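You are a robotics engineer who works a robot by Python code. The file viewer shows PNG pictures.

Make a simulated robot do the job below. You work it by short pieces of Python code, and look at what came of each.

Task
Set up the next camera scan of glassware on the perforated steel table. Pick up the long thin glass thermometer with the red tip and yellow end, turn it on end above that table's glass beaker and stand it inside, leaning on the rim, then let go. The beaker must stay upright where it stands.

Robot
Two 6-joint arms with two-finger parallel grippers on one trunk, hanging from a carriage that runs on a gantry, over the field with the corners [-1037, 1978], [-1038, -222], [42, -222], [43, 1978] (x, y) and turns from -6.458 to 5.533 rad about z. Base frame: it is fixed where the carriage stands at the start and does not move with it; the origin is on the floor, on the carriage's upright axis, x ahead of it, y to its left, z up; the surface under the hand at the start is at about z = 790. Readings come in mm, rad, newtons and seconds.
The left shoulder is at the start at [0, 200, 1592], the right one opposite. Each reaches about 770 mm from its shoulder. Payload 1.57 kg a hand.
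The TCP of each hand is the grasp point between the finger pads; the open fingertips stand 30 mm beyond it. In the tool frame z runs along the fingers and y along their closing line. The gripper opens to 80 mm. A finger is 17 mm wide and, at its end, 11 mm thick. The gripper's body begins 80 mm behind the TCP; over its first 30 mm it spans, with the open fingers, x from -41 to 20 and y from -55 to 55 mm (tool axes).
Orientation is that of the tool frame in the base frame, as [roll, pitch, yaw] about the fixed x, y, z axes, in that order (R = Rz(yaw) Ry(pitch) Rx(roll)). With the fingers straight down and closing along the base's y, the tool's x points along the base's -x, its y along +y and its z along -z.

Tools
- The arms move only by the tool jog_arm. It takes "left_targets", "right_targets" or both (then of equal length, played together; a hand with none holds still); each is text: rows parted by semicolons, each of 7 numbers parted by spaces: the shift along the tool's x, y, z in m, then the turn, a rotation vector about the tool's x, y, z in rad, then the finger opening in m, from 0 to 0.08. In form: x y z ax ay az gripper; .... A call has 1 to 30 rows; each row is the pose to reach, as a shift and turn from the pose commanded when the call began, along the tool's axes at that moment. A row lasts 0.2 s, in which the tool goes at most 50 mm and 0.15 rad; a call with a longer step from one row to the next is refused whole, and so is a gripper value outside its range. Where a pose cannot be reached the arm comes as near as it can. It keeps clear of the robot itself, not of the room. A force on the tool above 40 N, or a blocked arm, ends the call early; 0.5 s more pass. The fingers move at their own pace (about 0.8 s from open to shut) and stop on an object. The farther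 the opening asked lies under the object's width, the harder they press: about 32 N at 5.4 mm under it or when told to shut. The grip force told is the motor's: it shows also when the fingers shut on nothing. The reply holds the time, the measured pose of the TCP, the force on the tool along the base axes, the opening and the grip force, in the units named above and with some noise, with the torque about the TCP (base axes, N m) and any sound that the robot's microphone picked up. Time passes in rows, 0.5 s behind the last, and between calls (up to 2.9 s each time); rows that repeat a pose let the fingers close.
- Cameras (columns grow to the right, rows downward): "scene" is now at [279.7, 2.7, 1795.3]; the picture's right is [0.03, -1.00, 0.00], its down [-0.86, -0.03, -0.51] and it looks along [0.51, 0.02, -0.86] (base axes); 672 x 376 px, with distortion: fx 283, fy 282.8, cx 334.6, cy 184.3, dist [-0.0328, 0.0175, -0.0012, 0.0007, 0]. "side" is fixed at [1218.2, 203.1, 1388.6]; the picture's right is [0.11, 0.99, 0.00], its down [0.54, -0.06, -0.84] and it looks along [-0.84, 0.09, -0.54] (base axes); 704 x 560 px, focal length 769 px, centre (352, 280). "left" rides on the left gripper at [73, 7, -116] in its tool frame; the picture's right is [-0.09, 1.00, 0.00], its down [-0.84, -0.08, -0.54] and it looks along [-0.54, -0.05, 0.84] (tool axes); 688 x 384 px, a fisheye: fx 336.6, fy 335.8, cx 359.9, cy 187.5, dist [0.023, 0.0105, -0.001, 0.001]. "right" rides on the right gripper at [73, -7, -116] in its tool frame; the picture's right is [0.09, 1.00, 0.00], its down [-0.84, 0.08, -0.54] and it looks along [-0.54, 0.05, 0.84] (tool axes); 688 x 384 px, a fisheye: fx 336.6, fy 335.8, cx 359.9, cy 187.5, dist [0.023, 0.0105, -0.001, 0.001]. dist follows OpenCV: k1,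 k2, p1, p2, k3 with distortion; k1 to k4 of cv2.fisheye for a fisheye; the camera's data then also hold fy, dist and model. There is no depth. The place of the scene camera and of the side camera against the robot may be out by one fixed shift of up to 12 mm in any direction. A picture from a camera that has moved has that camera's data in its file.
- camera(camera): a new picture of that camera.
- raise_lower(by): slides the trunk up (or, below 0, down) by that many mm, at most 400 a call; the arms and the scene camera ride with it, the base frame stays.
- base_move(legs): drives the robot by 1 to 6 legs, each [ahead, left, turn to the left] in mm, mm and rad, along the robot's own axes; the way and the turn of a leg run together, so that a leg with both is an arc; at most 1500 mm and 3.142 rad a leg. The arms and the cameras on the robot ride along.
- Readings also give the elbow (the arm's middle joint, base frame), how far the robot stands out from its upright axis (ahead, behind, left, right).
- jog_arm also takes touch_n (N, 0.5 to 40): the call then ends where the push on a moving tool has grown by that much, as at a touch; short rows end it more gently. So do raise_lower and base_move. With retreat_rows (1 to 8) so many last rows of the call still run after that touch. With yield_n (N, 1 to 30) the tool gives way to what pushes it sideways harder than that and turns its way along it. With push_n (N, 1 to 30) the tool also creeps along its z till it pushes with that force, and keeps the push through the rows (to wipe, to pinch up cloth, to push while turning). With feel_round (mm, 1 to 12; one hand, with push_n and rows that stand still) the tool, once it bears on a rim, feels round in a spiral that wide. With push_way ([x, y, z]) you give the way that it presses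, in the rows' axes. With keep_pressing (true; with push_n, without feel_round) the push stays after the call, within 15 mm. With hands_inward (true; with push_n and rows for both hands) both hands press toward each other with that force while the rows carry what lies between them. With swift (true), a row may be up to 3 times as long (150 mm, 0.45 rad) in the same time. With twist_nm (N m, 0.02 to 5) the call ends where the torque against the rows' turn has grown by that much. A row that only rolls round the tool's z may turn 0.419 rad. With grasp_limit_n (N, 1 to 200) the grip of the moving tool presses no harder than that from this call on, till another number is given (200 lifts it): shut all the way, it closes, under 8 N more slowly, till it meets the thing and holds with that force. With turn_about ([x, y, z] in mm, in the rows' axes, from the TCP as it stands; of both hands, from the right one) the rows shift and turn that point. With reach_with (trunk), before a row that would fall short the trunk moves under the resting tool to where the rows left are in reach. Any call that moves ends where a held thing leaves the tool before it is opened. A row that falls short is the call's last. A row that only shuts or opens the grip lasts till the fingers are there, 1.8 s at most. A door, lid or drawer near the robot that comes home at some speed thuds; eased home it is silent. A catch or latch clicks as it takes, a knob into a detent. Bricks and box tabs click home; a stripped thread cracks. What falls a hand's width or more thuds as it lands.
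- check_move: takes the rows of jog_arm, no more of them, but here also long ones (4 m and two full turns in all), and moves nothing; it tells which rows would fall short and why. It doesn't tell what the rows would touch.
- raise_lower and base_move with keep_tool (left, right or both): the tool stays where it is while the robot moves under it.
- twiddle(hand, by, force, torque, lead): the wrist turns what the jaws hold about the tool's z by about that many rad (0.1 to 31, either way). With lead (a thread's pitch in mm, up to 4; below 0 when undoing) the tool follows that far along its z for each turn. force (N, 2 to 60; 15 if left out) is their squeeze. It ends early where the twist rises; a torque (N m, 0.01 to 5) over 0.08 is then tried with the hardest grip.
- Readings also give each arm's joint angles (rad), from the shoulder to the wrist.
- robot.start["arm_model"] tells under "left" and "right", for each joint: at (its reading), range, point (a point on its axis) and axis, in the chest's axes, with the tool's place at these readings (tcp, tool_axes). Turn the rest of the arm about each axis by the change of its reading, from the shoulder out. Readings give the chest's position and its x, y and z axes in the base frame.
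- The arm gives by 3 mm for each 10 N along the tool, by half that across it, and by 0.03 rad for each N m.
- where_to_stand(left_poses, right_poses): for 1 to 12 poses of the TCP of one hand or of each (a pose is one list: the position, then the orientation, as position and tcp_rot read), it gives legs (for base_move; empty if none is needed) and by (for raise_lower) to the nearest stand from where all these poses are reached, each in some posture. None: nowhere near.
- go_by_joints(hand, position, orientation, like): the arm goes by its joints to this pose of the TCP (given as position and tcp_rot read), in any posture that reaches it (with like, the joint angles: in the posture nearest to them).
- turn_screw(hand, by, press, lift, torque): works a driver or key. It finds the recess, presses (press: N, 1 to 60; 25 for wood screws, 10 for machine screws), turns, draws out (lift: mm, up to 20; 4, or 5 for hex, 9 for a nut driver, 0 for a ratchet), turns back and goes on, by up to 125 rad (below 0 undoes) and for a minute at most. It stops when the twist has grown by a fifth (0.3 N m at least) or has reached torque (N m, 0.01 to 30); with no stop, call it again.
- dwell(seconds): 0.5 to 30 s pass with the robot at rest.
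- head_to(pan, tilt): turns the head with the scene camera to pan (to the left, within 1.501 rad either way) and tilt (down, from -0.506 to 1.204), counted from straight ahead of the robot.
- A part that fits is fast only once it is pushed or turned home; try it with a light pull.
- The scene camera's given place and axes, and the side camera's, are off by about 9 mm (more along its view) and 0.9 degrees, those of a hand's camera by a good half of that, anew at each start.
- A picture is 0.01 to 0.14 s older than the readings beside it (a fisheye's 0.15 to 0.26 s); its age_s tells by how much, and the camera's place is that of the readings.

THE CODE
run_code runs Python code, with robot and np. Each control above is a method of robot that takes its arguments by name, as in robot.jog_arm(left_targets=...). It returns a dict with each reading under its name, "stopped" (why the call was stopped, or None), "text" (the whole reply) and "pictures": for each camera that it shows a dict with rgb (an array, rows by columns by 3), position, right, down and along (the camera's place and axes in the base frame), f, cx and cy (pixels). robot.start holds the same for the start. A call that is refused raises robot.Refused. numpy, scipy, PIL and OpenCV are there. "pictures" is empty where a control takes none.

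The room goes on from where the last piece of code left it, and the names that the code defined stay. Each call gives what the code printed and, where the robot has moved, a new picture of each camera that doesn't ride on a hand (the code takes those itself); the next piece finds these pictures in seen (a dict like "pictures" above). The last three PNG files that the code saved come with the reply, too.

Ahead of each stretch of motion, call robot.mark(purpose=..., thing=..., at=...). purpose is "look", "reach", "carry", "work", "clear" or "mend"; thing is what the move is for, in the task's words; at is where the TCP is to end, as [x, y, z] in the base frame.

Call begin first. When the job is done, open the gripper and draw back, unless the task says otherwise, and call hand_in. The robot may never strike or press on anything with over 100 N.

Request:
begin()

```text
The code runs in /workdir/runs/start0.
t: 0.0
left_position: [320.7, 199.1, 999.2]
left_tcp_rot: [-3.14, 0.501, 3.141]
left_ft_force: [-0.1, -0.7, 0.1]
left_wrist_torque: [0.0, -0.01, 0.02]
left_gripper_width: 79.8
left_finger_force: 0.0
left_joint angles: [0.0, -0.133, 0.0, 1.457, 0.0, -0.824, 0.0]
left_elbow: [-7.7, 200.4, 1286.9]
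right_position: [335.6, 17.7, 999.7]
right_tcp_rot: [-3.141, 0.0, 3.141]
right_ft_force: [0.4, 0.7, 0.6]
right_wrist_torque: [0.01, -0.03, -0.01]
right_gripper_width: 80.0
right_finger_force: 0.0
right_joint angles: [-0.572, 0.726, 0.0, 0.234, 0.0, -0.96, 0.572]
right_elbow: [191.1, -75.2, 1387.5]
trunk travel left (down, up): [-591.0, 45.0]
robot x, y, heading: [1.0, 1.7, -0.005]
stands out: [386.0, 94.0, 263.0, 287.0]
chest position: [-0.1, 1.1, 1591.1]
chest axes: [[1.0, 0.0, 0.0], [0.0, 1.0, 0.0], [0.0, 0.0, 1.0]]
head pan, tilt: [0.033, 1.04]
at 0 s; pictures: scene, side
```

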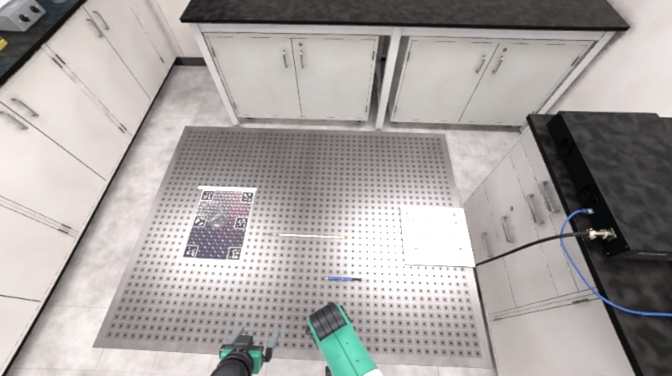

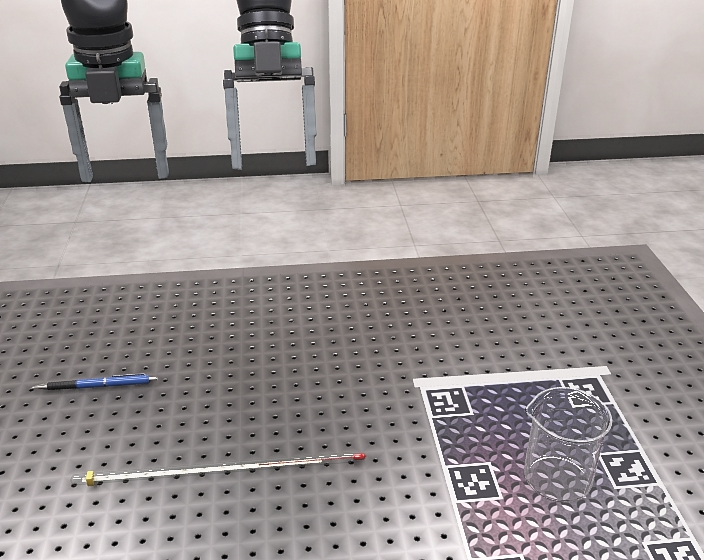

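```python
import cv2, json
from PIL import Image
print(robot.start.keys())
print(json.dumps(robot.start['arm_model'],default=lambda o:np.array(o).tolist()))
P={}
for c in ['scene','side','left','right']:
    r=robot.camera(camera=c)
    P[c]=r['pictures'][c]
    print(c,{k:v for k,v in P[c].items() if k!='rgb'})
def crop(p,x0,y0,x1,y1,s,name):
    im=p['rgb'] if isinstance(p,dict) else p
    im=cv2.resize(np.ascontiguousarray(im[y0:y1,x0:x1]),None,fx=s,fy=s,interpolation=cv2.INTER_CUBIC)
    Image.fromarray(im).save(name)
crop(P['scene'],160,160,380,300,6,'a.png')
crop(P['side'],400,350,704,560,4,'b.png')
Image.fromarray(np.vstack([P['left']['rgb'],P['right']['rgb']])).resize((1032,1152)).save('c.png')
```

```text
dict_keys(['stopped', 'text', 't', 'left_position', 'left_tcp_rot', 'left_ft_force', 'left_wrist_torque', 'left_gripper_width', 'left_finger_force', 'left_joint angles', 'left_elbow', 'right_position', 'right_tcp_rot', 'right_ft_force', 'right_wrist_torque', 'right_gripper_width', 'right_finger_force', 'right_joint angles', 'right_elbow', 'trunk travel left (down, up)', 'robot x, y, heading', 'stands out', 'chest position', 'chest axes', 'head pan, tilt', 'pictures', 'arm_model'])
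{"left": {"at": [0.00052, -0.13265, 0.0, 1.4577, -0.00017, -0.82449, -0.00017], "range": [[-1.8675, 1.8675], [-1.15192, 2.16421], [0.0, 0.0], [0.03491, 2.56563], [-2.86234, 2.86234], [-0.95993, 2.00713], [-3.00197, 3.00197]], "point": [[0.0, 199.6, 95.2], [0.0, 199.6, 0.0], [-12.0, 199.6, -90.1], [-7.0, 199.6, -304.6], [57.9, 199.6, -355.4], [212.9, 199.7, -394.3], [246.5, 199.7, -455.7]], "axis": [[0.0, 0.0, 1.0], [0.0005, -1.0, 0.0], [0.0, 0.0, 0.0], [0.0005, -1.0, 0.0], [-0.9699, -0.0005, 0.2434], [0.0005, -1.0, -0.0002], [-0.4798, -0.0004, 0.8774]], "slides": [false, false, false, false, false, false, false], "tcp": [320.9, 199.8, -591.7], "tool_axes": [[-0.8774, -0.0002, -0.4798], [-0.0003, 1.0, 0.0003], [0.4798, 0.0004, -0.8774]]}, "right": {"at": [-0.57299, 0.72571, 0.0, 0.2344, 0.0, -0.95993, 0.57299], "range": [[-1.8675, 1.8675], [-1.15192, 2.16421], [0.0, 0.0], [0.03491, 2.56563], [-2.86234, 2.86234], [-0.95993, 2.00713], [-3.00197, 3.00197]], "point": [[0.0, -199.6, 95.2], [0.0, -199.6, 0.0], [50.7, -166.9, -68.0], [189.9, -77.0, -204.4], [225.6, -54.0, -274.9], [335.7, 17.0, -366.6], [335.7, 17.0, -436.6]], "axis": [[0.0, 0.0, -1.0], [0.5421, -0.8403, 0.0], [0.0, 0.0, 0.0], [0.5421, -0.8403, 0.0], [0.6884, 0.4441, -0.5734], [0.5421, -0.8403, 0.0], [0.0001, 0.0001, -1.0]], "slides": [false, false, false, false, false, false, false], "tcp": [335.7, 17.0, -591.6], "tool_axes": [[-1.0, 0.0, -0.0001], [0.0, 1.0, 0.0001], [0.0001, 0.0001, -1.0]]}}
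scene {'position': array([ 279.7,    2.7, 1795.3]), 'right': array([ 0.0332, -0.9994,  0.    ]), 'down': array([-0.8618, -0.0286, -0.5064]), 'along': array([ 0.5061,  0.0168, -0.8623]), 'f': 283.0, 'cx': 334.6, 'cy': 184.3, 'fy': 282.8, 'dist': array([-0.0328,  0.0175, -0.0012,  0.0007,  0.    ]), 'model': 'radial', 'age_s': 0.035}
side {'position': array([1218.2,  203.1, 1388.6]), 'right': array([0.1063, 0.9943, 0.    ]), 'down': array([ 0.5355, -0.0572, -0.8426]), 'along': array([-0.8378,  0.0895, -0.5386]), 'f': 769.3, 'cx': 352.0, 'cy': 280.0, 'age_s': 0.077}
left {'position': array([ 201.4,  205.3, 1066.7]), 'right': array([0.0798, 0.9959, 0.043 ]), 'down': array([ 0.4733, -0.0757,  0.8777]), 'along': array([ 0.8774, -0.0497, -0.4773]), 'f': 336.6, 'cx': 359.9, 'cy': 187.5, 'fy': 335.8, 'dist': array([ 0.023 ,  0.0105, -0.001 ,  0.001 ]), 'model': 'fisheye', 'age_s': 0.191}
right {'position': array([ 262.6,    9.3, 1116.4]), 'right': array([-0.0927,  0.9957,  0.0011]), 'down': array([0.8368, 0.0772, 0.542 ]), 'along': array([ 0.5396,  0.0512, -0.8404]), 'f': 336.6, 'cx': 359.9, 'cy': 187.5, 'fy': 335.8, 'dist': array([ 0.023 ,  0.0105, -0.001 ,  0.001 ]), 'model': 'fisheye', 'age_s': 0.24}
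at 0 s; pictures: a.png, b.png, c.png
```

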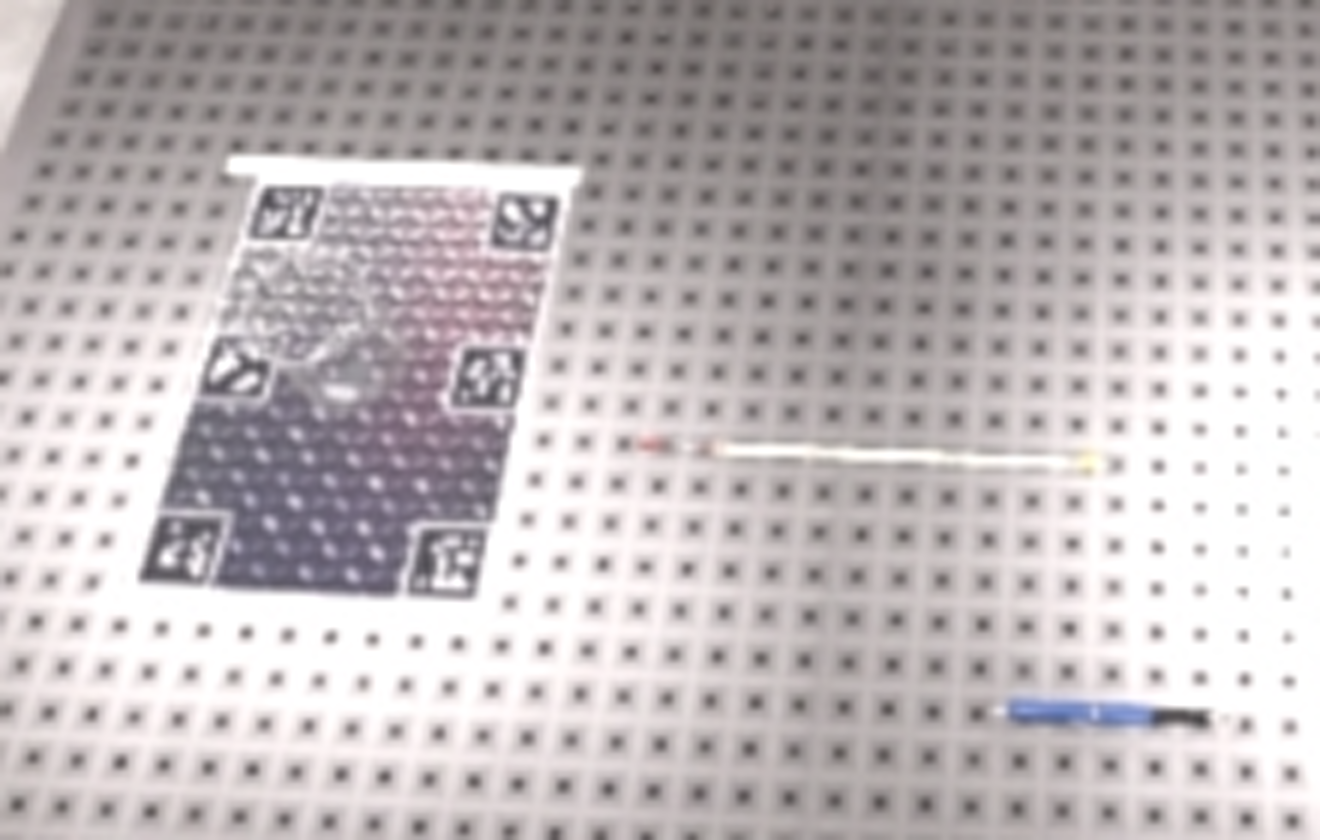

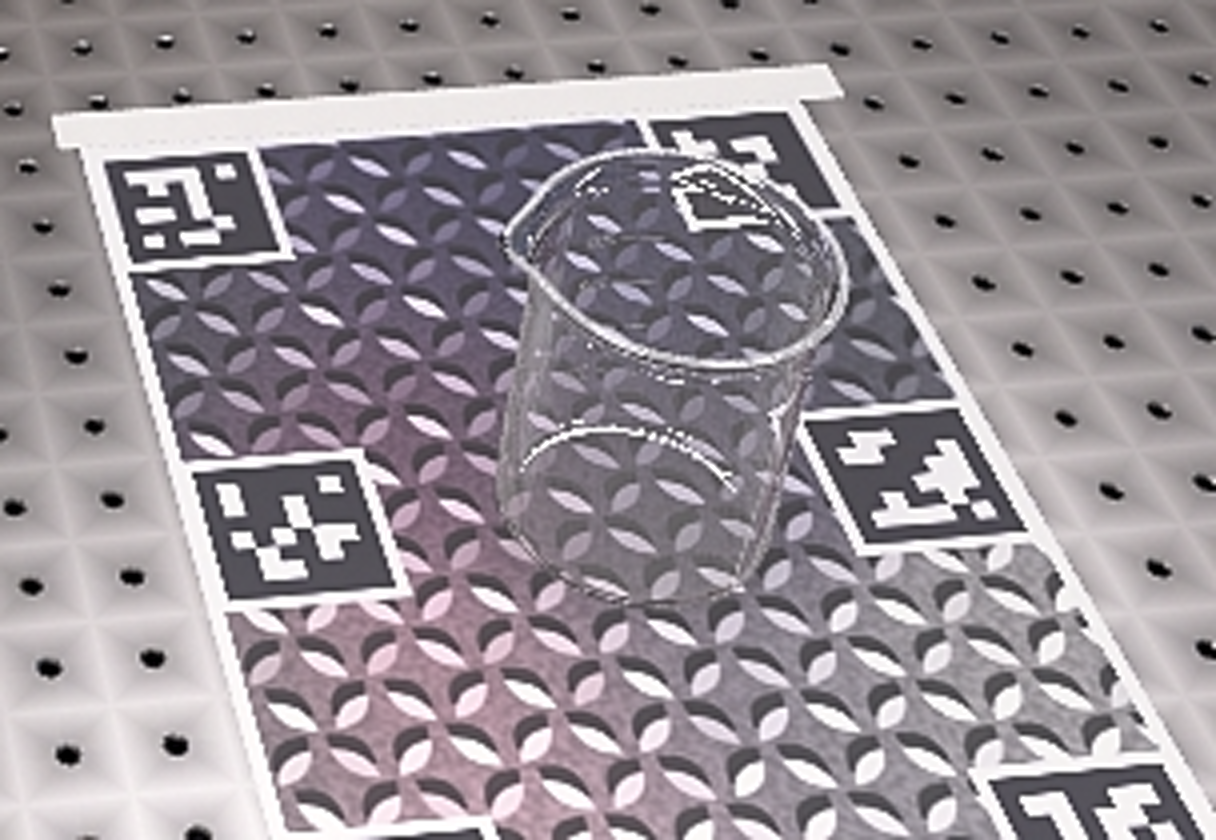

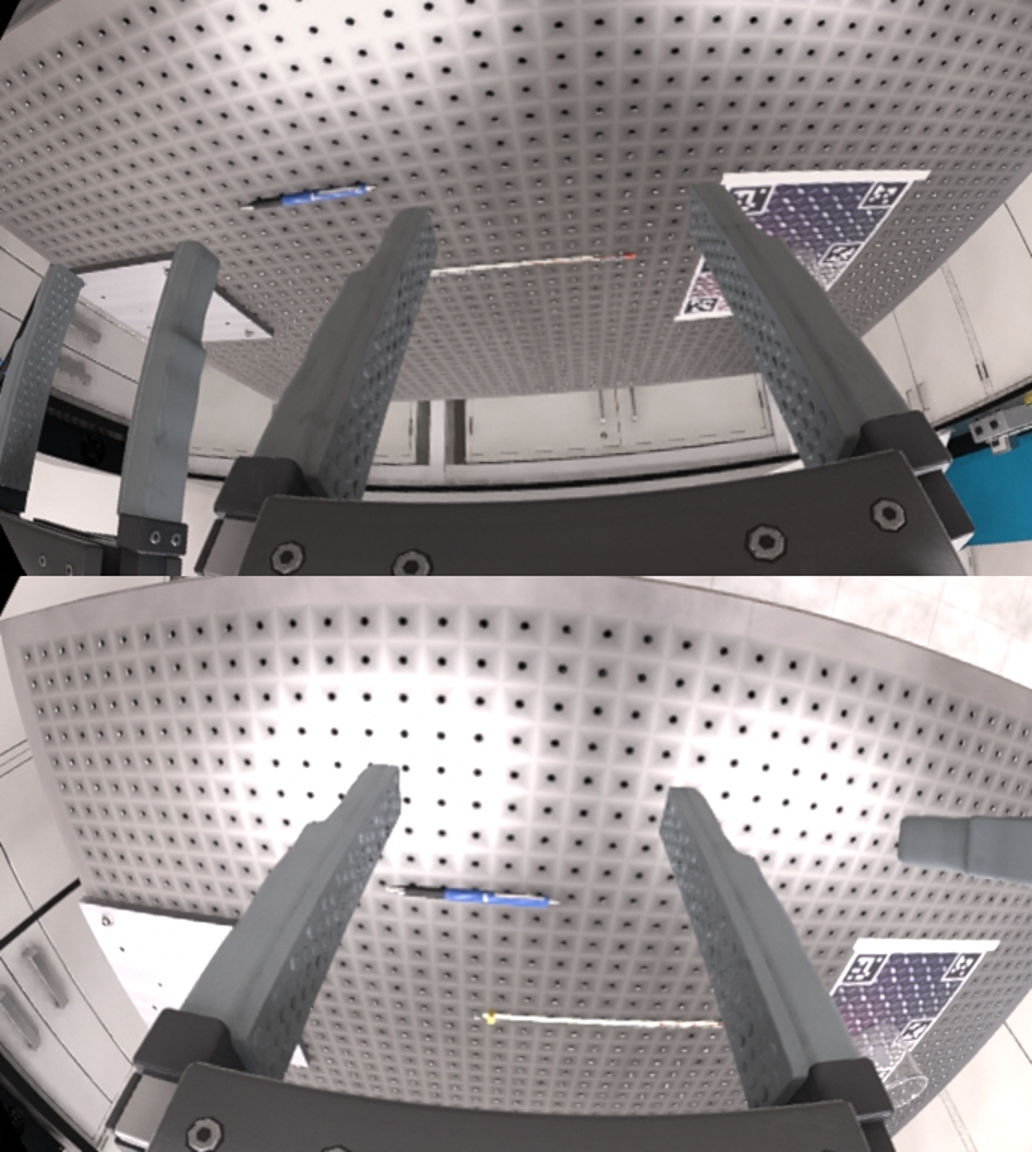

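```python
from scipy.spatial.transform import Rotation as Rot
from scipy.optimize import least_squares
def Kof(p): return np.array([[p['f'],0,p['cx']],[0,p.get('fy',p['f']),p['cy']],[0,0,1.]])
def Rof(p):
    M=np.array([p['right'],p['down'],p['along']],float).T
    u,s,vt=np.linalg.svd(M); return u@vt
def ray(p,uv):
    pt=np.array([[uv]],float); K=Kof(p)
    m=p.get('model')
    if m=='fisheye': n=cv2.fisheye.undistortPoints(pt,K,np.array(p['dist'],float))[0,0]
    elif m=='radial': n=cv2.undistortPoints(pt,K,np.array(p['dist'],float))[0,0]
    else: n=np.array([(uv[0]-K[0,2])/K[0,0],(uv[1]-K[1,2])/K[1,1]])
    d=Rof(p)@np.array([n[0],n[1],1]); return np.array(p['position'],float),d/np.linalg.norm(d)
def proj(p,X):
    X=np.atleast_2d(np.array(X,float)); Xc=(X-p['position'])@Rof(p); K=Kof(p); m=p.get('model')
    if m=='fisheye':
        r=np.hypot(Xc[:,0],Xc[:,1]); th=np.arctan2(r,Xc[:,2]); k=p['dist']
        td=th*(1+k[0]*th**2+k[1]*th**4+k[2]*th**6+k[3]*th**8)
        return np.c_[K[0,0]*td*Xc[:,0]/r+K[0,2],K[1,1]*td*Xc[:,1]/r+K[1,2]]
    d=np.array(p['dist'],float) if m=='radial' else np.zeros(5)
    return cv2.projectPoints(Xc,np.zeros(3),np.zeros(3),K,d)[0][:,0]
def onz(p,uv,z):
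    o,d=ray(p,uv); return o+d*(z-o[2])/d[2]
def tri(obs):
    A=np.zeros((3,3));b=np.zeros(3)
    for p,uv in obs:
        o,d=ray(p,uv); M=np.eye(3)-np.outer(d,d); A+=M;b+=M@o
    X=np.linalg.solve(A,b)
    return X,[np.round(proj(p,X)[0]-uv,1) for p,uv in obs]
np.set_printoptions(precision=3,suppress=True,linewidth=160)
print('red',tri([(P['side'],(365,456)),(P['scene'],(266.3,233.6)),(P['left'],(423,170.3))]))
print('yel',tri([(P['side'],(90,478)),(P['scene'],(341,236.5)),(P['right'],(327,294))]))
for z in [790,793]:
  print(onz(P['side'],(365,456),z),onz(P['scene'],(266.3,233.6),z),onz(P['left'],(423,170.3),z))
  print(onz(P['side'],(90,478),z),onz(P['scene'],(341,236.5),z),onz(P['right'],(327,294),z))
crop(P['side'],60,440,230,500,8,'a.png')
crop(P['side'],220,430,390,490,8,'b.png')
crop(P['right'],540,230,688,384,7,'c.png')
```

```text
red (array([644.631, 275.079, 801.228]), [array([-2.8, -0.1]), array([-1.8, -0.6]), array([-2.4, -1.3])])
yel (array([644.789,  -4.273, 803.41 ]), [array([-2.5, -2.1]), array([-1.2, -1.2]), array([-1.3, -3.1])])
[634.201 279.422 790.   ] [646.755 271.143 790.   ] [668.027 282.258 790.   ]
[634.865  -5.961 790.   ] [645.156  -8.97  790.   ] [668.461  -2.633 790.   ]
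[637.128 279.039 793.   ] [645.659 270.342 793.   ] [662.968 281.424 793.   ]
[637.789  -4.913 793.   ] [644.066  -8.935 793.   ] [664.73   -2.523 793.   ]
at 0 s; pictures: a.png, b.png, c.png
```

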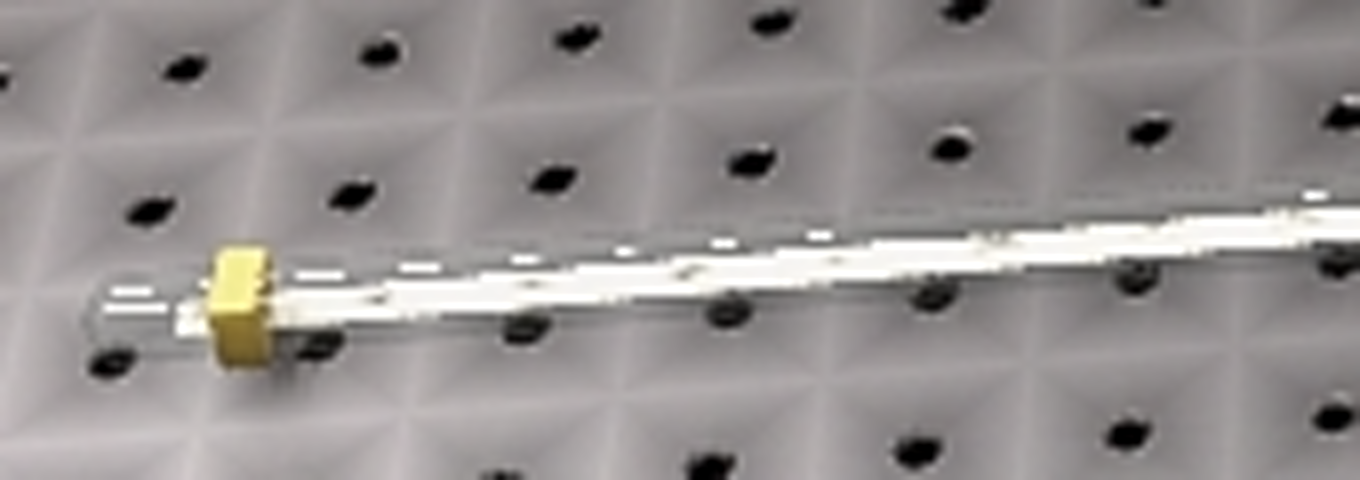

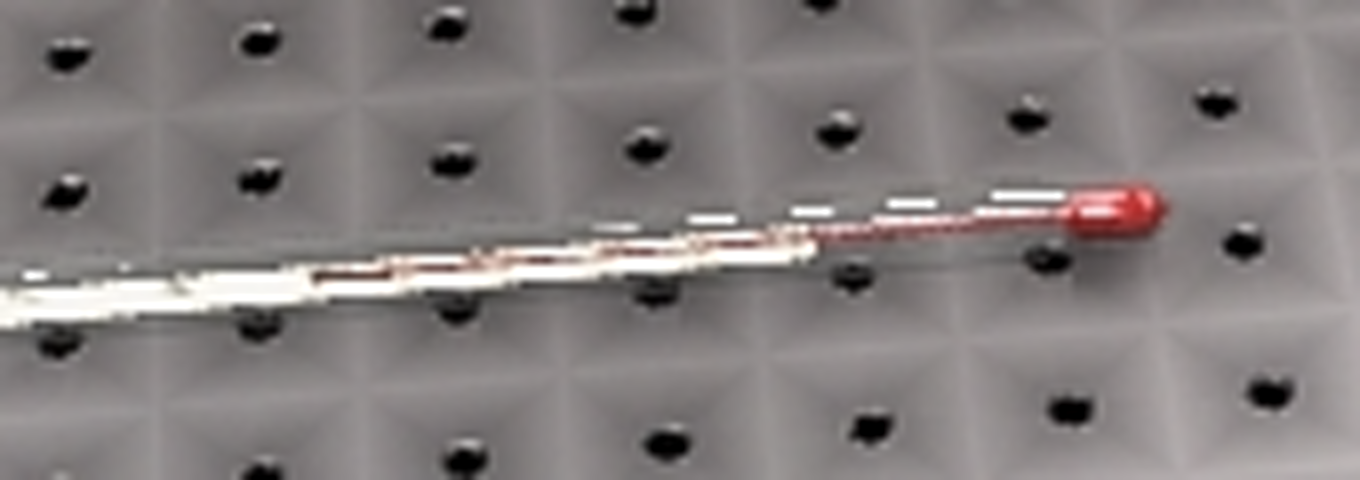

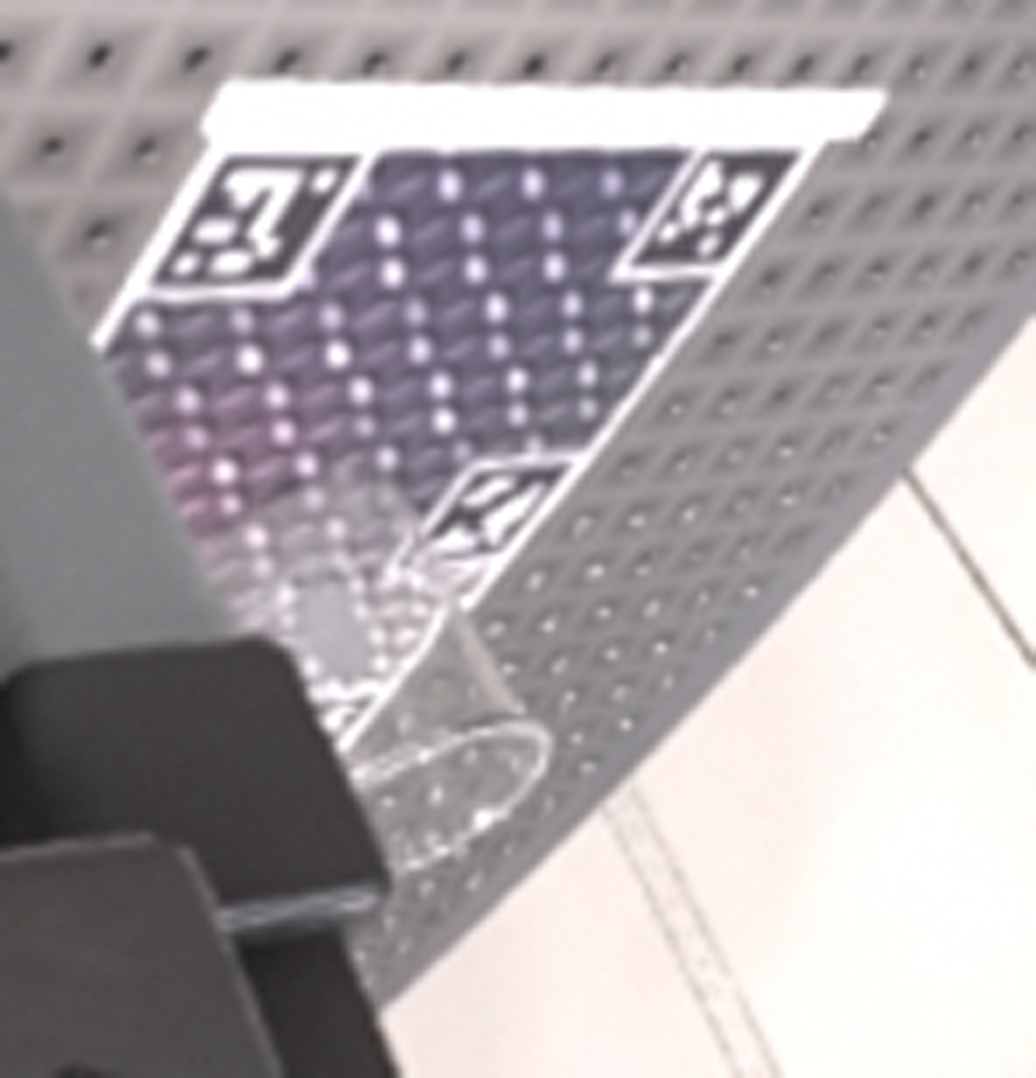

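```python
from scipy import ndimage as ni
def topdown(p,z,x0=250,x1=900,y0=-200,y1=650,s=1.3):
    xs=np.arange(x1,x0,-1/s); ys=np.arange(y1,y0,-1/s)
    Y,X=np.meshgrid(ys,xs)
    uv=proj(p,np.c_[X.ravel(),Y.ravel(),np.full(X.size,z)]).reshape(X.shape+(2,)).astype(np.float32)
    im=cv2.remap(p['rgb'],uv[...,0],uv[...,1],cv2.INTER_CUBIC)
    return im
def gridded(im,x0=250,x1=900,y0=-200,y1=650,s=1.3,st=100):
    im=im.copy()
    for x in range(int(np.ceil(x0/st)*st),x1,st):
        r=int((x1-x)*s); cv2.line(im,(0,r),(im.shape[1],r),(0,255,0),1); cv2.putText(im,str(x),(0,r-2),0,0.4,(255,0,0),1)
    for y in range(int(np.ceil(y0/st)*st),y1,st):
        c=int((y1-y)*s); cv2.line(im,(c,0),(c,im.shape[0]),(0,255,0),1); cv2.putText(im,str(y),(c,12),0,0.4,(255,0,0),1)
    return im
for c,n in zip(['side','left','right'],'abc'):
    Image.fromarray(gridded(topdown(P[c],795))).save(n+'.png')
```

```text
at 0 s; pictures: a.png, b.png, c.png
```

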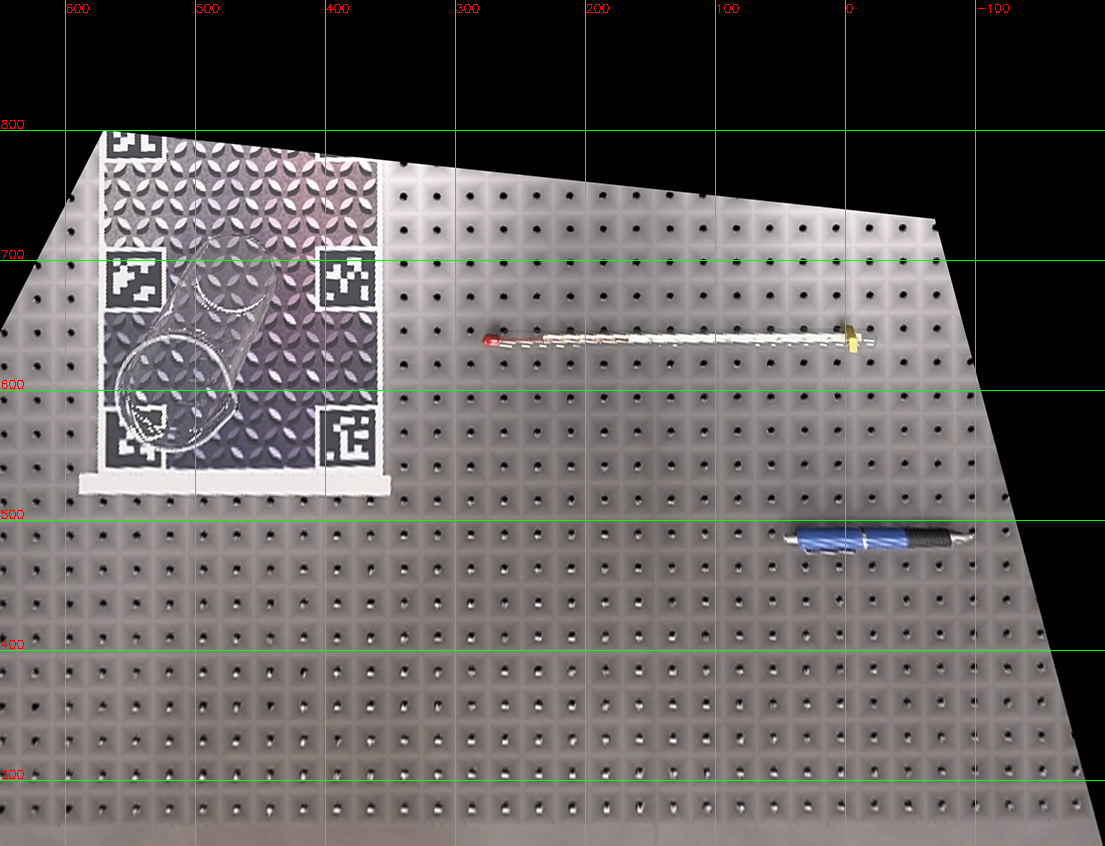

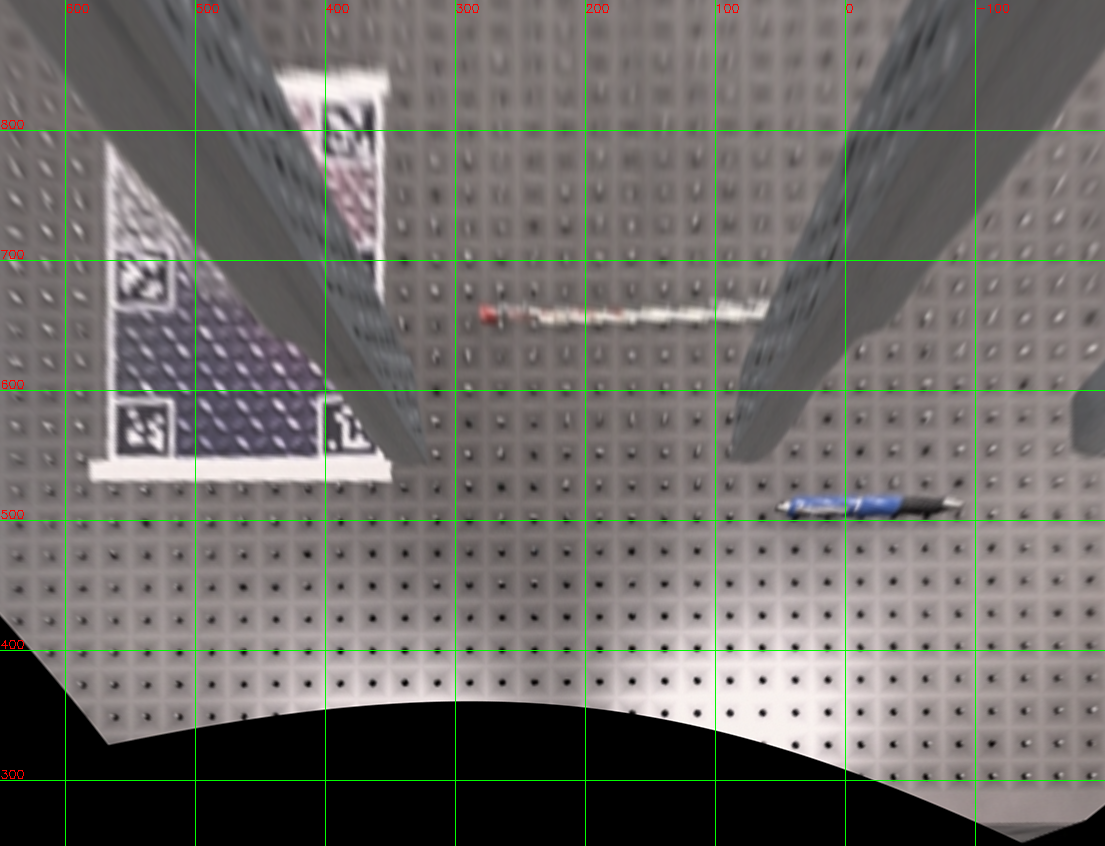

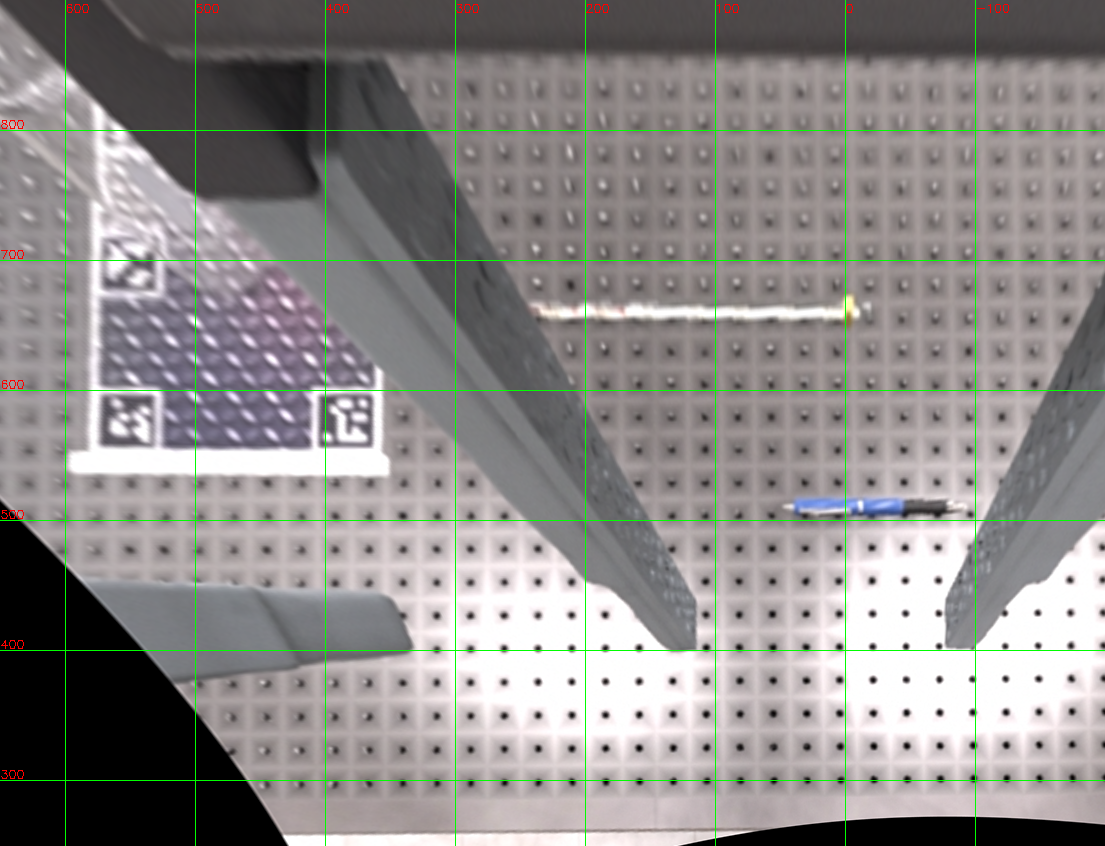

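```python
def holes(p,sig=1.3,th=10):
    g=p['rgb'].astype(float).mean(2)
    d=ni.gaussian_filter(g,sig*2.5)-ni.gaussian_filter(g,sig)
    mx=(d==ni.maximum_filter(d,5))&(d>th)
    out=[]
    for r,c in zip(*np.nonzero(mx)):
        if r<3 or c<3 or r>=g.shape[0]-3 or c>=g.shape[1]-3: continue
        dx=(d[r,c-1]-d[r,c+1])/(2*(d[r,c-1]-2*d[r,c]+d[r,c+1])); dy=(d[r-1,c]-d[r+1,c])/(2*(d[r-1,c]-2*d[r,c]+d[r+1,c]))
        out.append((c+dx,r+dy))
    return np.array(out)
def adj(p,v):
    q=dict(p); R=Rof(p); q['position']=np.array(p['position'])+R@v[:3]; R2=R@Rot.from_rotvec(v[3:6]).as_matrix()
    q['right'],q['down'],q['along']=R2.T; return q
def gridpts(T,ij):
    x0,y0,z,yaw,s=T; c,sn=np.cos(yaw),np.sin(yaw)
    a=ij[:,0]*s;b=ij[:,1]*s
    return np.c_[x0+c*a-sn*b,y0+sn*a+c*b,np.full(len(ij),z)]
def toij(T,X):
    x0,y0,z,yaw,s=T; c,sn=np.cos(yaw),np.sin(yaw)
    dx=X[:,0]-x0;dy=X[:,1]-y0
    return np.c_[(c*dx+sn*dy)/s,(-sn*dx+c*dy)/s]
def match(p,H,T,v0=np.zeros(6),lim=(0,18,-22,14),verbose=True):
    v=v0.copy()
    for it,tol in enumerate([0.25,0.22,0.18,0.12,0.1]):
        q=adj(p,v); X=np.array([onz(q,h,T[2]) for h in H]); f=toij(T,X); ij=np.round(f)
        ok=(np.abs(f-ij).max(1)<tol)&(ij[:,0]>=lim[0])&(ij[:,0]<=lim[1])&(ij[:,1]>=lim[2])&(ij[:,1]<=lim[3])
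        ok&=~((ij[:,0]>=9)&(ij[:,1]>=1)&(ij[:,1]<=9))
        ok&=~((ij[:,0]==14)&(ij[:,1]>=-15)&(ij[:,1]<=-2))
        G=gridpts(T,ij[ok])
        r=least_squares(lambda v:(proj(adj(p,v),G)-H[ok]).ravel(),v,loss='soft_l1',f_scale=0.4,x_scale=[1,1,1,.002,.002,.002]); v=r.x
    if verbose: print(ok.sum(),len(H),'rms',np.sqrt(np.mean(r.fun**2)),'med',np.median(abs(r.fun)),v[:3],np.degrees(v[3:]))
    return v,ij[ok],H[ok]
init={'side':[279,340,795,0.004,26.0],'left':[299.5,339,795,0.006,25.0],'right':[300,339.5,795,0.004,25.6],'scene':[300,335,795,0.0,25.3]}
M={}
for c in ['side','left','right']:
    H=holes(P[c]); M[c]=match(P[c],H,init[c])
Image.fromarray(gridded(topdown(P['scene'],795))).save('a.png')
```

```text
481 1386 rms 0.3281376828780591 med 0.16410518919309425 [ -0.23  -12.636  -7.584] [-0.568  0.046 -0.007]
341 933 rms 0.3476293851977901 med 0.1913150416278242 [-1.152 -0.925 -1.343] [-0.191  0.21   0.193]
372 933 rms 0.2967338048576069 med 0.145925940922897 [ 6.842 -3.085 -0.208] [-0.72  -0.718 -0.051]
at 0 s; pictures: a.png
```

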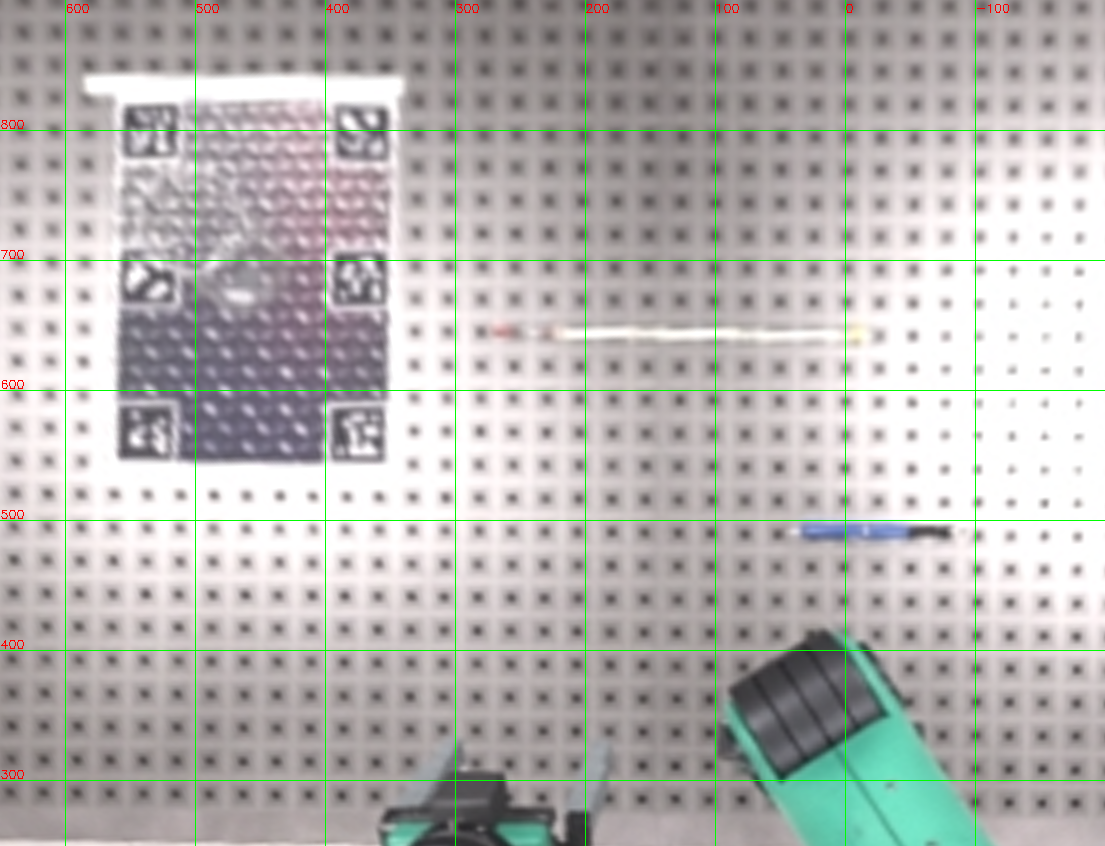

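```python
init['scene']=[288,333,795,-0.008,25.5]
M['scene']=match(P['scene'],holes(P['scene'],1.0,6),init['scene'])
cams=['side','scene','left','right']
sig={'side':[7,7,9]+[np.radians(.55)]*3,'scene':[7,7,9]+[np.radians(.55)]*3,'left':[2.5,2.5,4]+[np.radians(.3)]*3,'right':[2.5,2.5,4]+[np.radians(.3)]*3}
def ba(sfix=None):
    def res(x):
        T=x[:5]; out=[]
        for k,c in enumerate(cams):
            v=x[5+6*k:11+6*k]
            e=(proj(adj(P[c],v),gridpts(T,M[c][1]))-M[c][2]).ravel()/0.6
            out+= [np.sign(e)*np.sqrt(2*(np.sqrt(1+e*e)-1)), v/np.array(sig[c])]
        if sfix: out.append([(T[4]-sfix)/0.001])
        return np.concatenate(out)
    r=least_squares(res,np.r_[298,338,795,0,25.2,np.zeros(24)],x_scale='jac')
    cov=np.linalg.inv(r.jac.T@r.jac)
    print('T',r.x[:5],np.sqrt(np.diag(cov))[:5],'cost',r.cost)
    for k,c in enumerate(cams): v=r.x[5+6*k:11+6*k]; print(c,v[:3],np.degrees(v[3:]))
    return r.x
for s in [None,25,25.4]: xb=ba(s)
crop(P['side'],40,60,340,200,4,'a.png')
crop(P['left'],230,100,520,220,4,'b.png')
crop(P['right'],210,100,500,220,4,'c.png')
```

```text
562 2241 rms 0.08388346819958412 med 0.03898566133062786 [ 5.027 11.263  0.613] [ 0.598 -0.249 -0.007]
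T [302.517 338.83  791.182   0.004  25.674] [2.254 2.246 2.93  0.003 0.167] cost 302.07834739154913
side [  2.029   3.268 -11.227] [-0.568  0.022 -0.023]
scene [ 2.152 -6.264  7.452] [ 0.604 -0.608 -0.624]
left [-4.573  2.513 -2.717] [-0.19   0.129  0.231]
right [ 4.928 -2.559  3.518] [-0.71  -0.695 -0.073]
T [302.446 332.781 799.519   0.005  25.   ] [2.249 1.671 2.078 0.003 0.001] cost 310.21404435837724
side [-2.832 -3.379 12.978] [-0.567  0.01  -0.03 ]
scene [-0.692  2.099 23.198] [ 0.585 -0.612 -0.638]
left [-6.745  4.828 -0.762] [-0.193  0.14   0.224]
right [ 7.268 -1.529  4.294] [-0.711 -0.686 -0.084]
T [302.487 336.372 794.569   0.005  25.4  ] [2.252 1.672 2.078 0.003 0.001] cost 303.42095503310344
side [ 0.055  0.567 -1.392] [-0.568  0.018 -0.026]
scene [ 0.996 -2.869 13.85 ] [ 0.596 -0.61  -0.63 ]
left [-5.456  3.453 -1.924] [-0.191  0.133  0.228]
right [ 5.879 -2.141  3.833] [-0.71  -0.691 -0.077]
at 0 s; pictures: a.png, b.png, c.png
```

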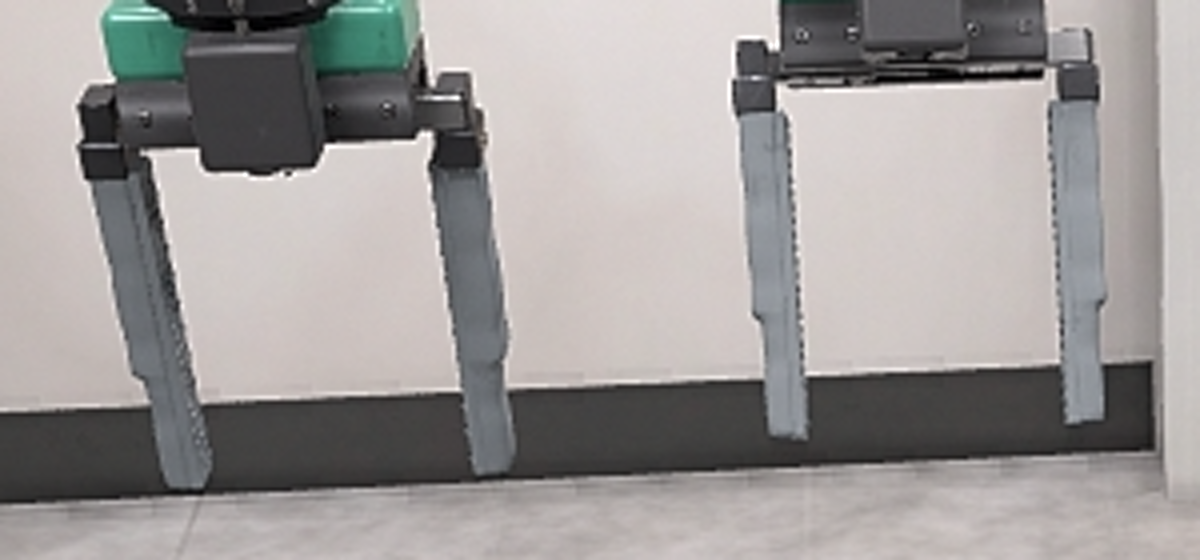

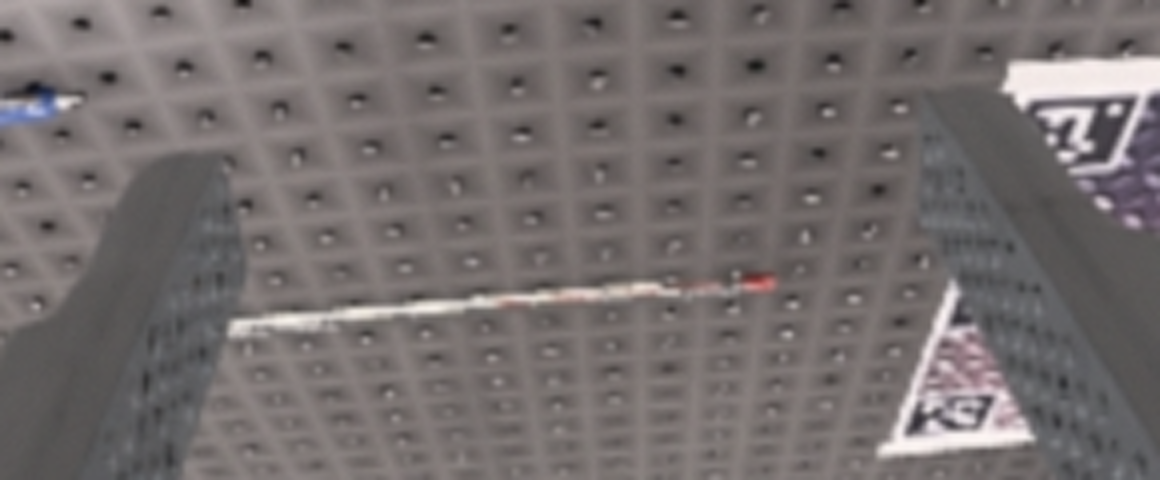

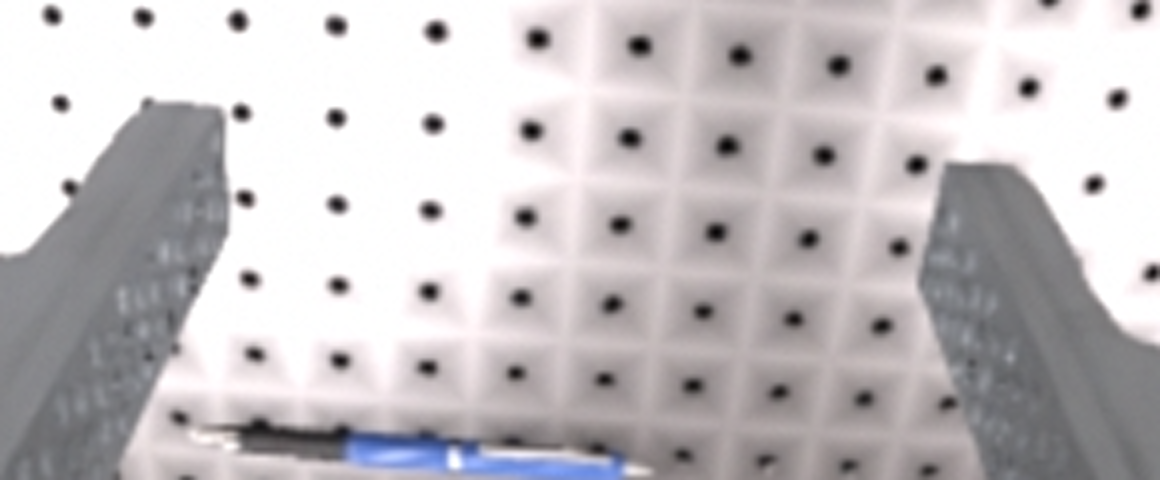

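```python
def Rtool(r,h): return Rot.from_euler('xyz',r[h+'_tcp_rot']).as_matrix()
def tp(r,h,v): return np.array(r[h+'_position'])+Rtool(r,h)@np.array(v,float)
def uc(U,V,x0,y0,s): return np.array([x0+(U+.5)/s-.5,y0+(V+.5)/s-.5])
S=robot.start
FO=[('left','left',1,-40,uc(226,153,230,100,4)),('left','left',-1,-40,uc(246,272,230,100,4)),('left','left',1,40,uc(920,88,230,100,4)),('left','left',-1,40,uc(921,220,230,100,4)),
('right','right',1,-40,uc(223,104,210,100,4)),('right','right',-1,-40,uc(229,235,210,100,4)),('right','right',1,40,uc(946,162,210,100,4)),('right','right',-1,40,uc(917,285,210,100,4)),
('side','right',-1,-40,uc(203,490,40,60,4)),('side','right',-1,40,uc(474,475,40,60,4)),('side','left',0,-40,uc(807,440,40,60,4)),('side','left',0,40,uc(1066,425,40,60,4))]
def ba(sfix=None):
    def fres(x):
        return np.array([proj(adj(P[c],x[5+6*cams.index(c):11+6*cams.index(c)]),tp(S,h,[sx*x[29],y,30]))[0]-uv for c,h,sx,y,uv in FO])
    def res(x):
        T=x[:5]; out=[]
        for k,c in enumerate(cams):
            v=x[5+6*k:11+6*k]
            e=(proj(adj(P[c],v),gridpts(T,M[c][1]))-M[c][2]).ravel()/0.8
            out+= [np.sign(e)*np.sqrt(2*(np.sqrt(1+e*e)-1)), v/np.array(sig[c])/1.3]
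        out.append(fres(x).ravel()/1.2)
        if sfix: out.append([(T[4]-sfix)/0.001])
        return np.concatenate(out)
    r=least_squares(res,np.r_[298,338,795,0,25.2,np.zeros(24),8],x_scale='jac')
    cov=np.linalg.inv(r.jac.T@r.jac)
    print('T',r.x[:5],np.sqrt(np.diag(cov))[:5],'cost',r.cost,'w',r.x[29])
    for k,c in enumerate(cams): v=r.x[5+6*k:11+6*k]; print(c,v[:3],np.degrees(v[3:]))
    print(fres(r.x).round(1).tolist())
    return r.x
for s in [25,25.4,None]: xb=ba(s)
```

```text
T [308.766 332.301 791.269   0.     25.   ] [0.778 0.234 0.395 0.002 0.001] cost 200.64981502486626 w 8.19147988495261
side [-6.636  6.859 12.205] [-0.57   0.222  0.108]
scene [-0.166  2.164 32.712] [ 0.591 -0.48  -0.421]
left [-6.436  0.455  8.252] [-0.18  -0.107  0.334]
right [ 6.271 -2.037 13.915] [-0.728 -0.797  0.134]
[[0.8, -0.5], [2.5, 0.4], [1.1, 1.0], [-0.6, -0.4], [-0.8, -0.2], [-0.5, -0.6], [-1.6, -0.6], [-1.5, -0.1], [-0.1, -0.3], [-0.1, 0.3], [0.9, -0.4], [1.2, 0.4]]
T [309.522 336.043 787.634  -0.002  25.4  ] [0.793 0.236 0.401 0.002 0.001] cost 203.75318042189016 w 8.29560556221807
side [-5.494 10.034 -3.387] [-0.569  0.328  0.178]
scene [ 1.352 -3.434 22.234] [ 0.603 -0.417 -0.311]
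left [-5.237  0.442  6.849] [-0.179 -0.164  0.418]
right [ 5.552 -1.879 12.332] [-0.725 -0.917  0.231]
[[-0.8, -0.0], [1.0, 0.9], [-2.0, 1.2], [-3.6, -0.1], [2.3, -0.1], [2.6, -0.3], [-0.2, -0.9], [-0.1, -0.2], [1.5, -1.1], [0.5, -0.5], [0.1, -1.2], [-0.6, -0.3]]
T [309.108 333.941 789.672  -0.001  25.175] [0.792 0.567 0.641 0.002 0.055] cost 195.61802513307083 w 8.236847376735184
side [-6.153  8.26   5.374] [-0.57  0.27  0.14]
scene [ 0.497 -0.288 28.132] [ 0.596 -0.452 -0.371]
left [-5.906  0.448  7.648] [-0.18  -0.134  0.372]
right [ 5.957 -1.968 13.23 ] [-0.727 -0.851  0.178]
[[0.1, -0.3], [1.9, 0.6], [-0.2, 1.1], [-1.9, -0.3], [0.5, -0.1], [0.9, -0.5], [-0.9, -0.7], [-0.8, -0.1], [0.6, -0.7], [0.2, -0.1], [0.5, -0.8], [0.4, 0.1]]
at 0 s; pictures: none, as the robot has not moved
```

```python
T=xb[:5]; V={c:xb[5+6*k:11+6*k] for k,c in enumerate(cams)}
Q={c:adj(P[c],V[c]) for c in cams}
zt=T[2]
tip=uc(1168,207,220,430,8); yel=uc(240,308,60,440,8); end=uc(85,318,60,440,8)
print('tip',tri([(Q['side'],tip),(Q['left'],uc(777,283,230,100,4)),(Q['scene'],uc(637,443,160,160,6))]),onz(Q['side'],tip,zt+3.5))
print('yel',tri([(Q['side'],yel),(Q['scene'],uc(1088,461,160,160,6)),(Q['right'],(327,294))]),onz(Q['side'],yel,zt+5))
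print('end',onz(Q['side'],end,zt+5))
rim=[uc(u,v,400,350,4) for u,v in [(650,150),(700,156),(750,174),(800,207),(832,245),(843,285),(830,325),(795,355),(740,365),(690,361),(640,348),(590,322),(555,292),(600,156),(565,174)]]
base=[uc(u,v,400,350,4) for u,v in [(510,530),(545,570),(590,594),(640,604),(690,603),(735,590),(762,560)]]
rimR=[uc(u,v,540,230,7) for u,v in [(370,775),(430,748),(490,728),(530,728),(548,750),(535,782),(490,818),(440,850)]]
def resb(x):
    o=[np.hypot(*(onz(Q['side'],u,zt+x[2])[:2]-x[:2]))-x[3] for u in rim]
    o+=[np.hypot(*(onz(Q['side'],u,zt+3)[:2]-x[:2]))-x[4] for u in base]
    o+=[0.3*(np.hypot(*(onz(Q['right'],u,zt+x[2])[:2]-x[:2]))-x[3]) for u in rimR]
    return o
r=least_squares(resb,[690,465,90,37,34]); print(r.x,r.fun); BK=r.x
def circ(c,rad,z): 
    a=np.linspace(0,2*np.pi,60); return np.c_[c[0]+rad*np.cos(a),c[1]+rad*np.sin(a),np.full(60,z)]
def over(p,pts,x0,y0,x1,y1,s,name):
    im=cv2.resize(np.ascontiguousarray(p['rgb'][y0:y1,x0:x1]),None,fx=s,fy=s,interpolation=cv2.INTER_CUBIC)
    for u,v in proj(p,pts):
        if np.isfinite(u) and abs(u)<5000 and abs(v)<5000: cv2.circle(im,(int((u-x0+.5)*s),int((v-y0+.5)*s)),2,(0,255,0),-1)
    Image.fromarray(im).save(name)
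pts=np.vstack([circ(BK,BK[3],zt+BK[2]),circ(BK,BK[4],zt+3)])
over(Q['side'],pts,480,360,660,530,6,'a.png'); over(Q['right'],pts,540,260,660,384,7,'b.png'); over(Q['scene'],pts,180,185,250,245,12,'c.png')
print('spout',onz(Q['side'],uc(505,243,400,350,4),zt+BK[2]))
```

```text
tip (array([660.359, 273.62 , 797.036]), [array([-0.2, -0.3]), array([-0. , -0.3]), array([-0. , -0.2])]) [657.145 274.24  793.172]
yel (array([660.329,  -2.03 , 796.893]), [array([ 0.1, -0.1]), array([ 0.2, -0. ]), array([ 0.5, -0.1])]) [658.363  -2.883 794.672]
end [657.896 -21.732 794.672]
[705.981 462.005  88.398  36.121  32.515] [ 0.425  0.193 -0.463 -0.954 -0.688 -0.346  0.231  1.271  0.555 -0.124 -0.296 -0.547 -0.356  0.466 -0.348  0.45   0.545  0.004 -0.989 -0.882  0.369  0.504
  0.729 -0.109 -0.041 -0.024  0.492  1.298  0.504  0.414]
spout [697.94  420.886 878.07 ]
at 0 s; pictures: a.png, b.png, c.png
```

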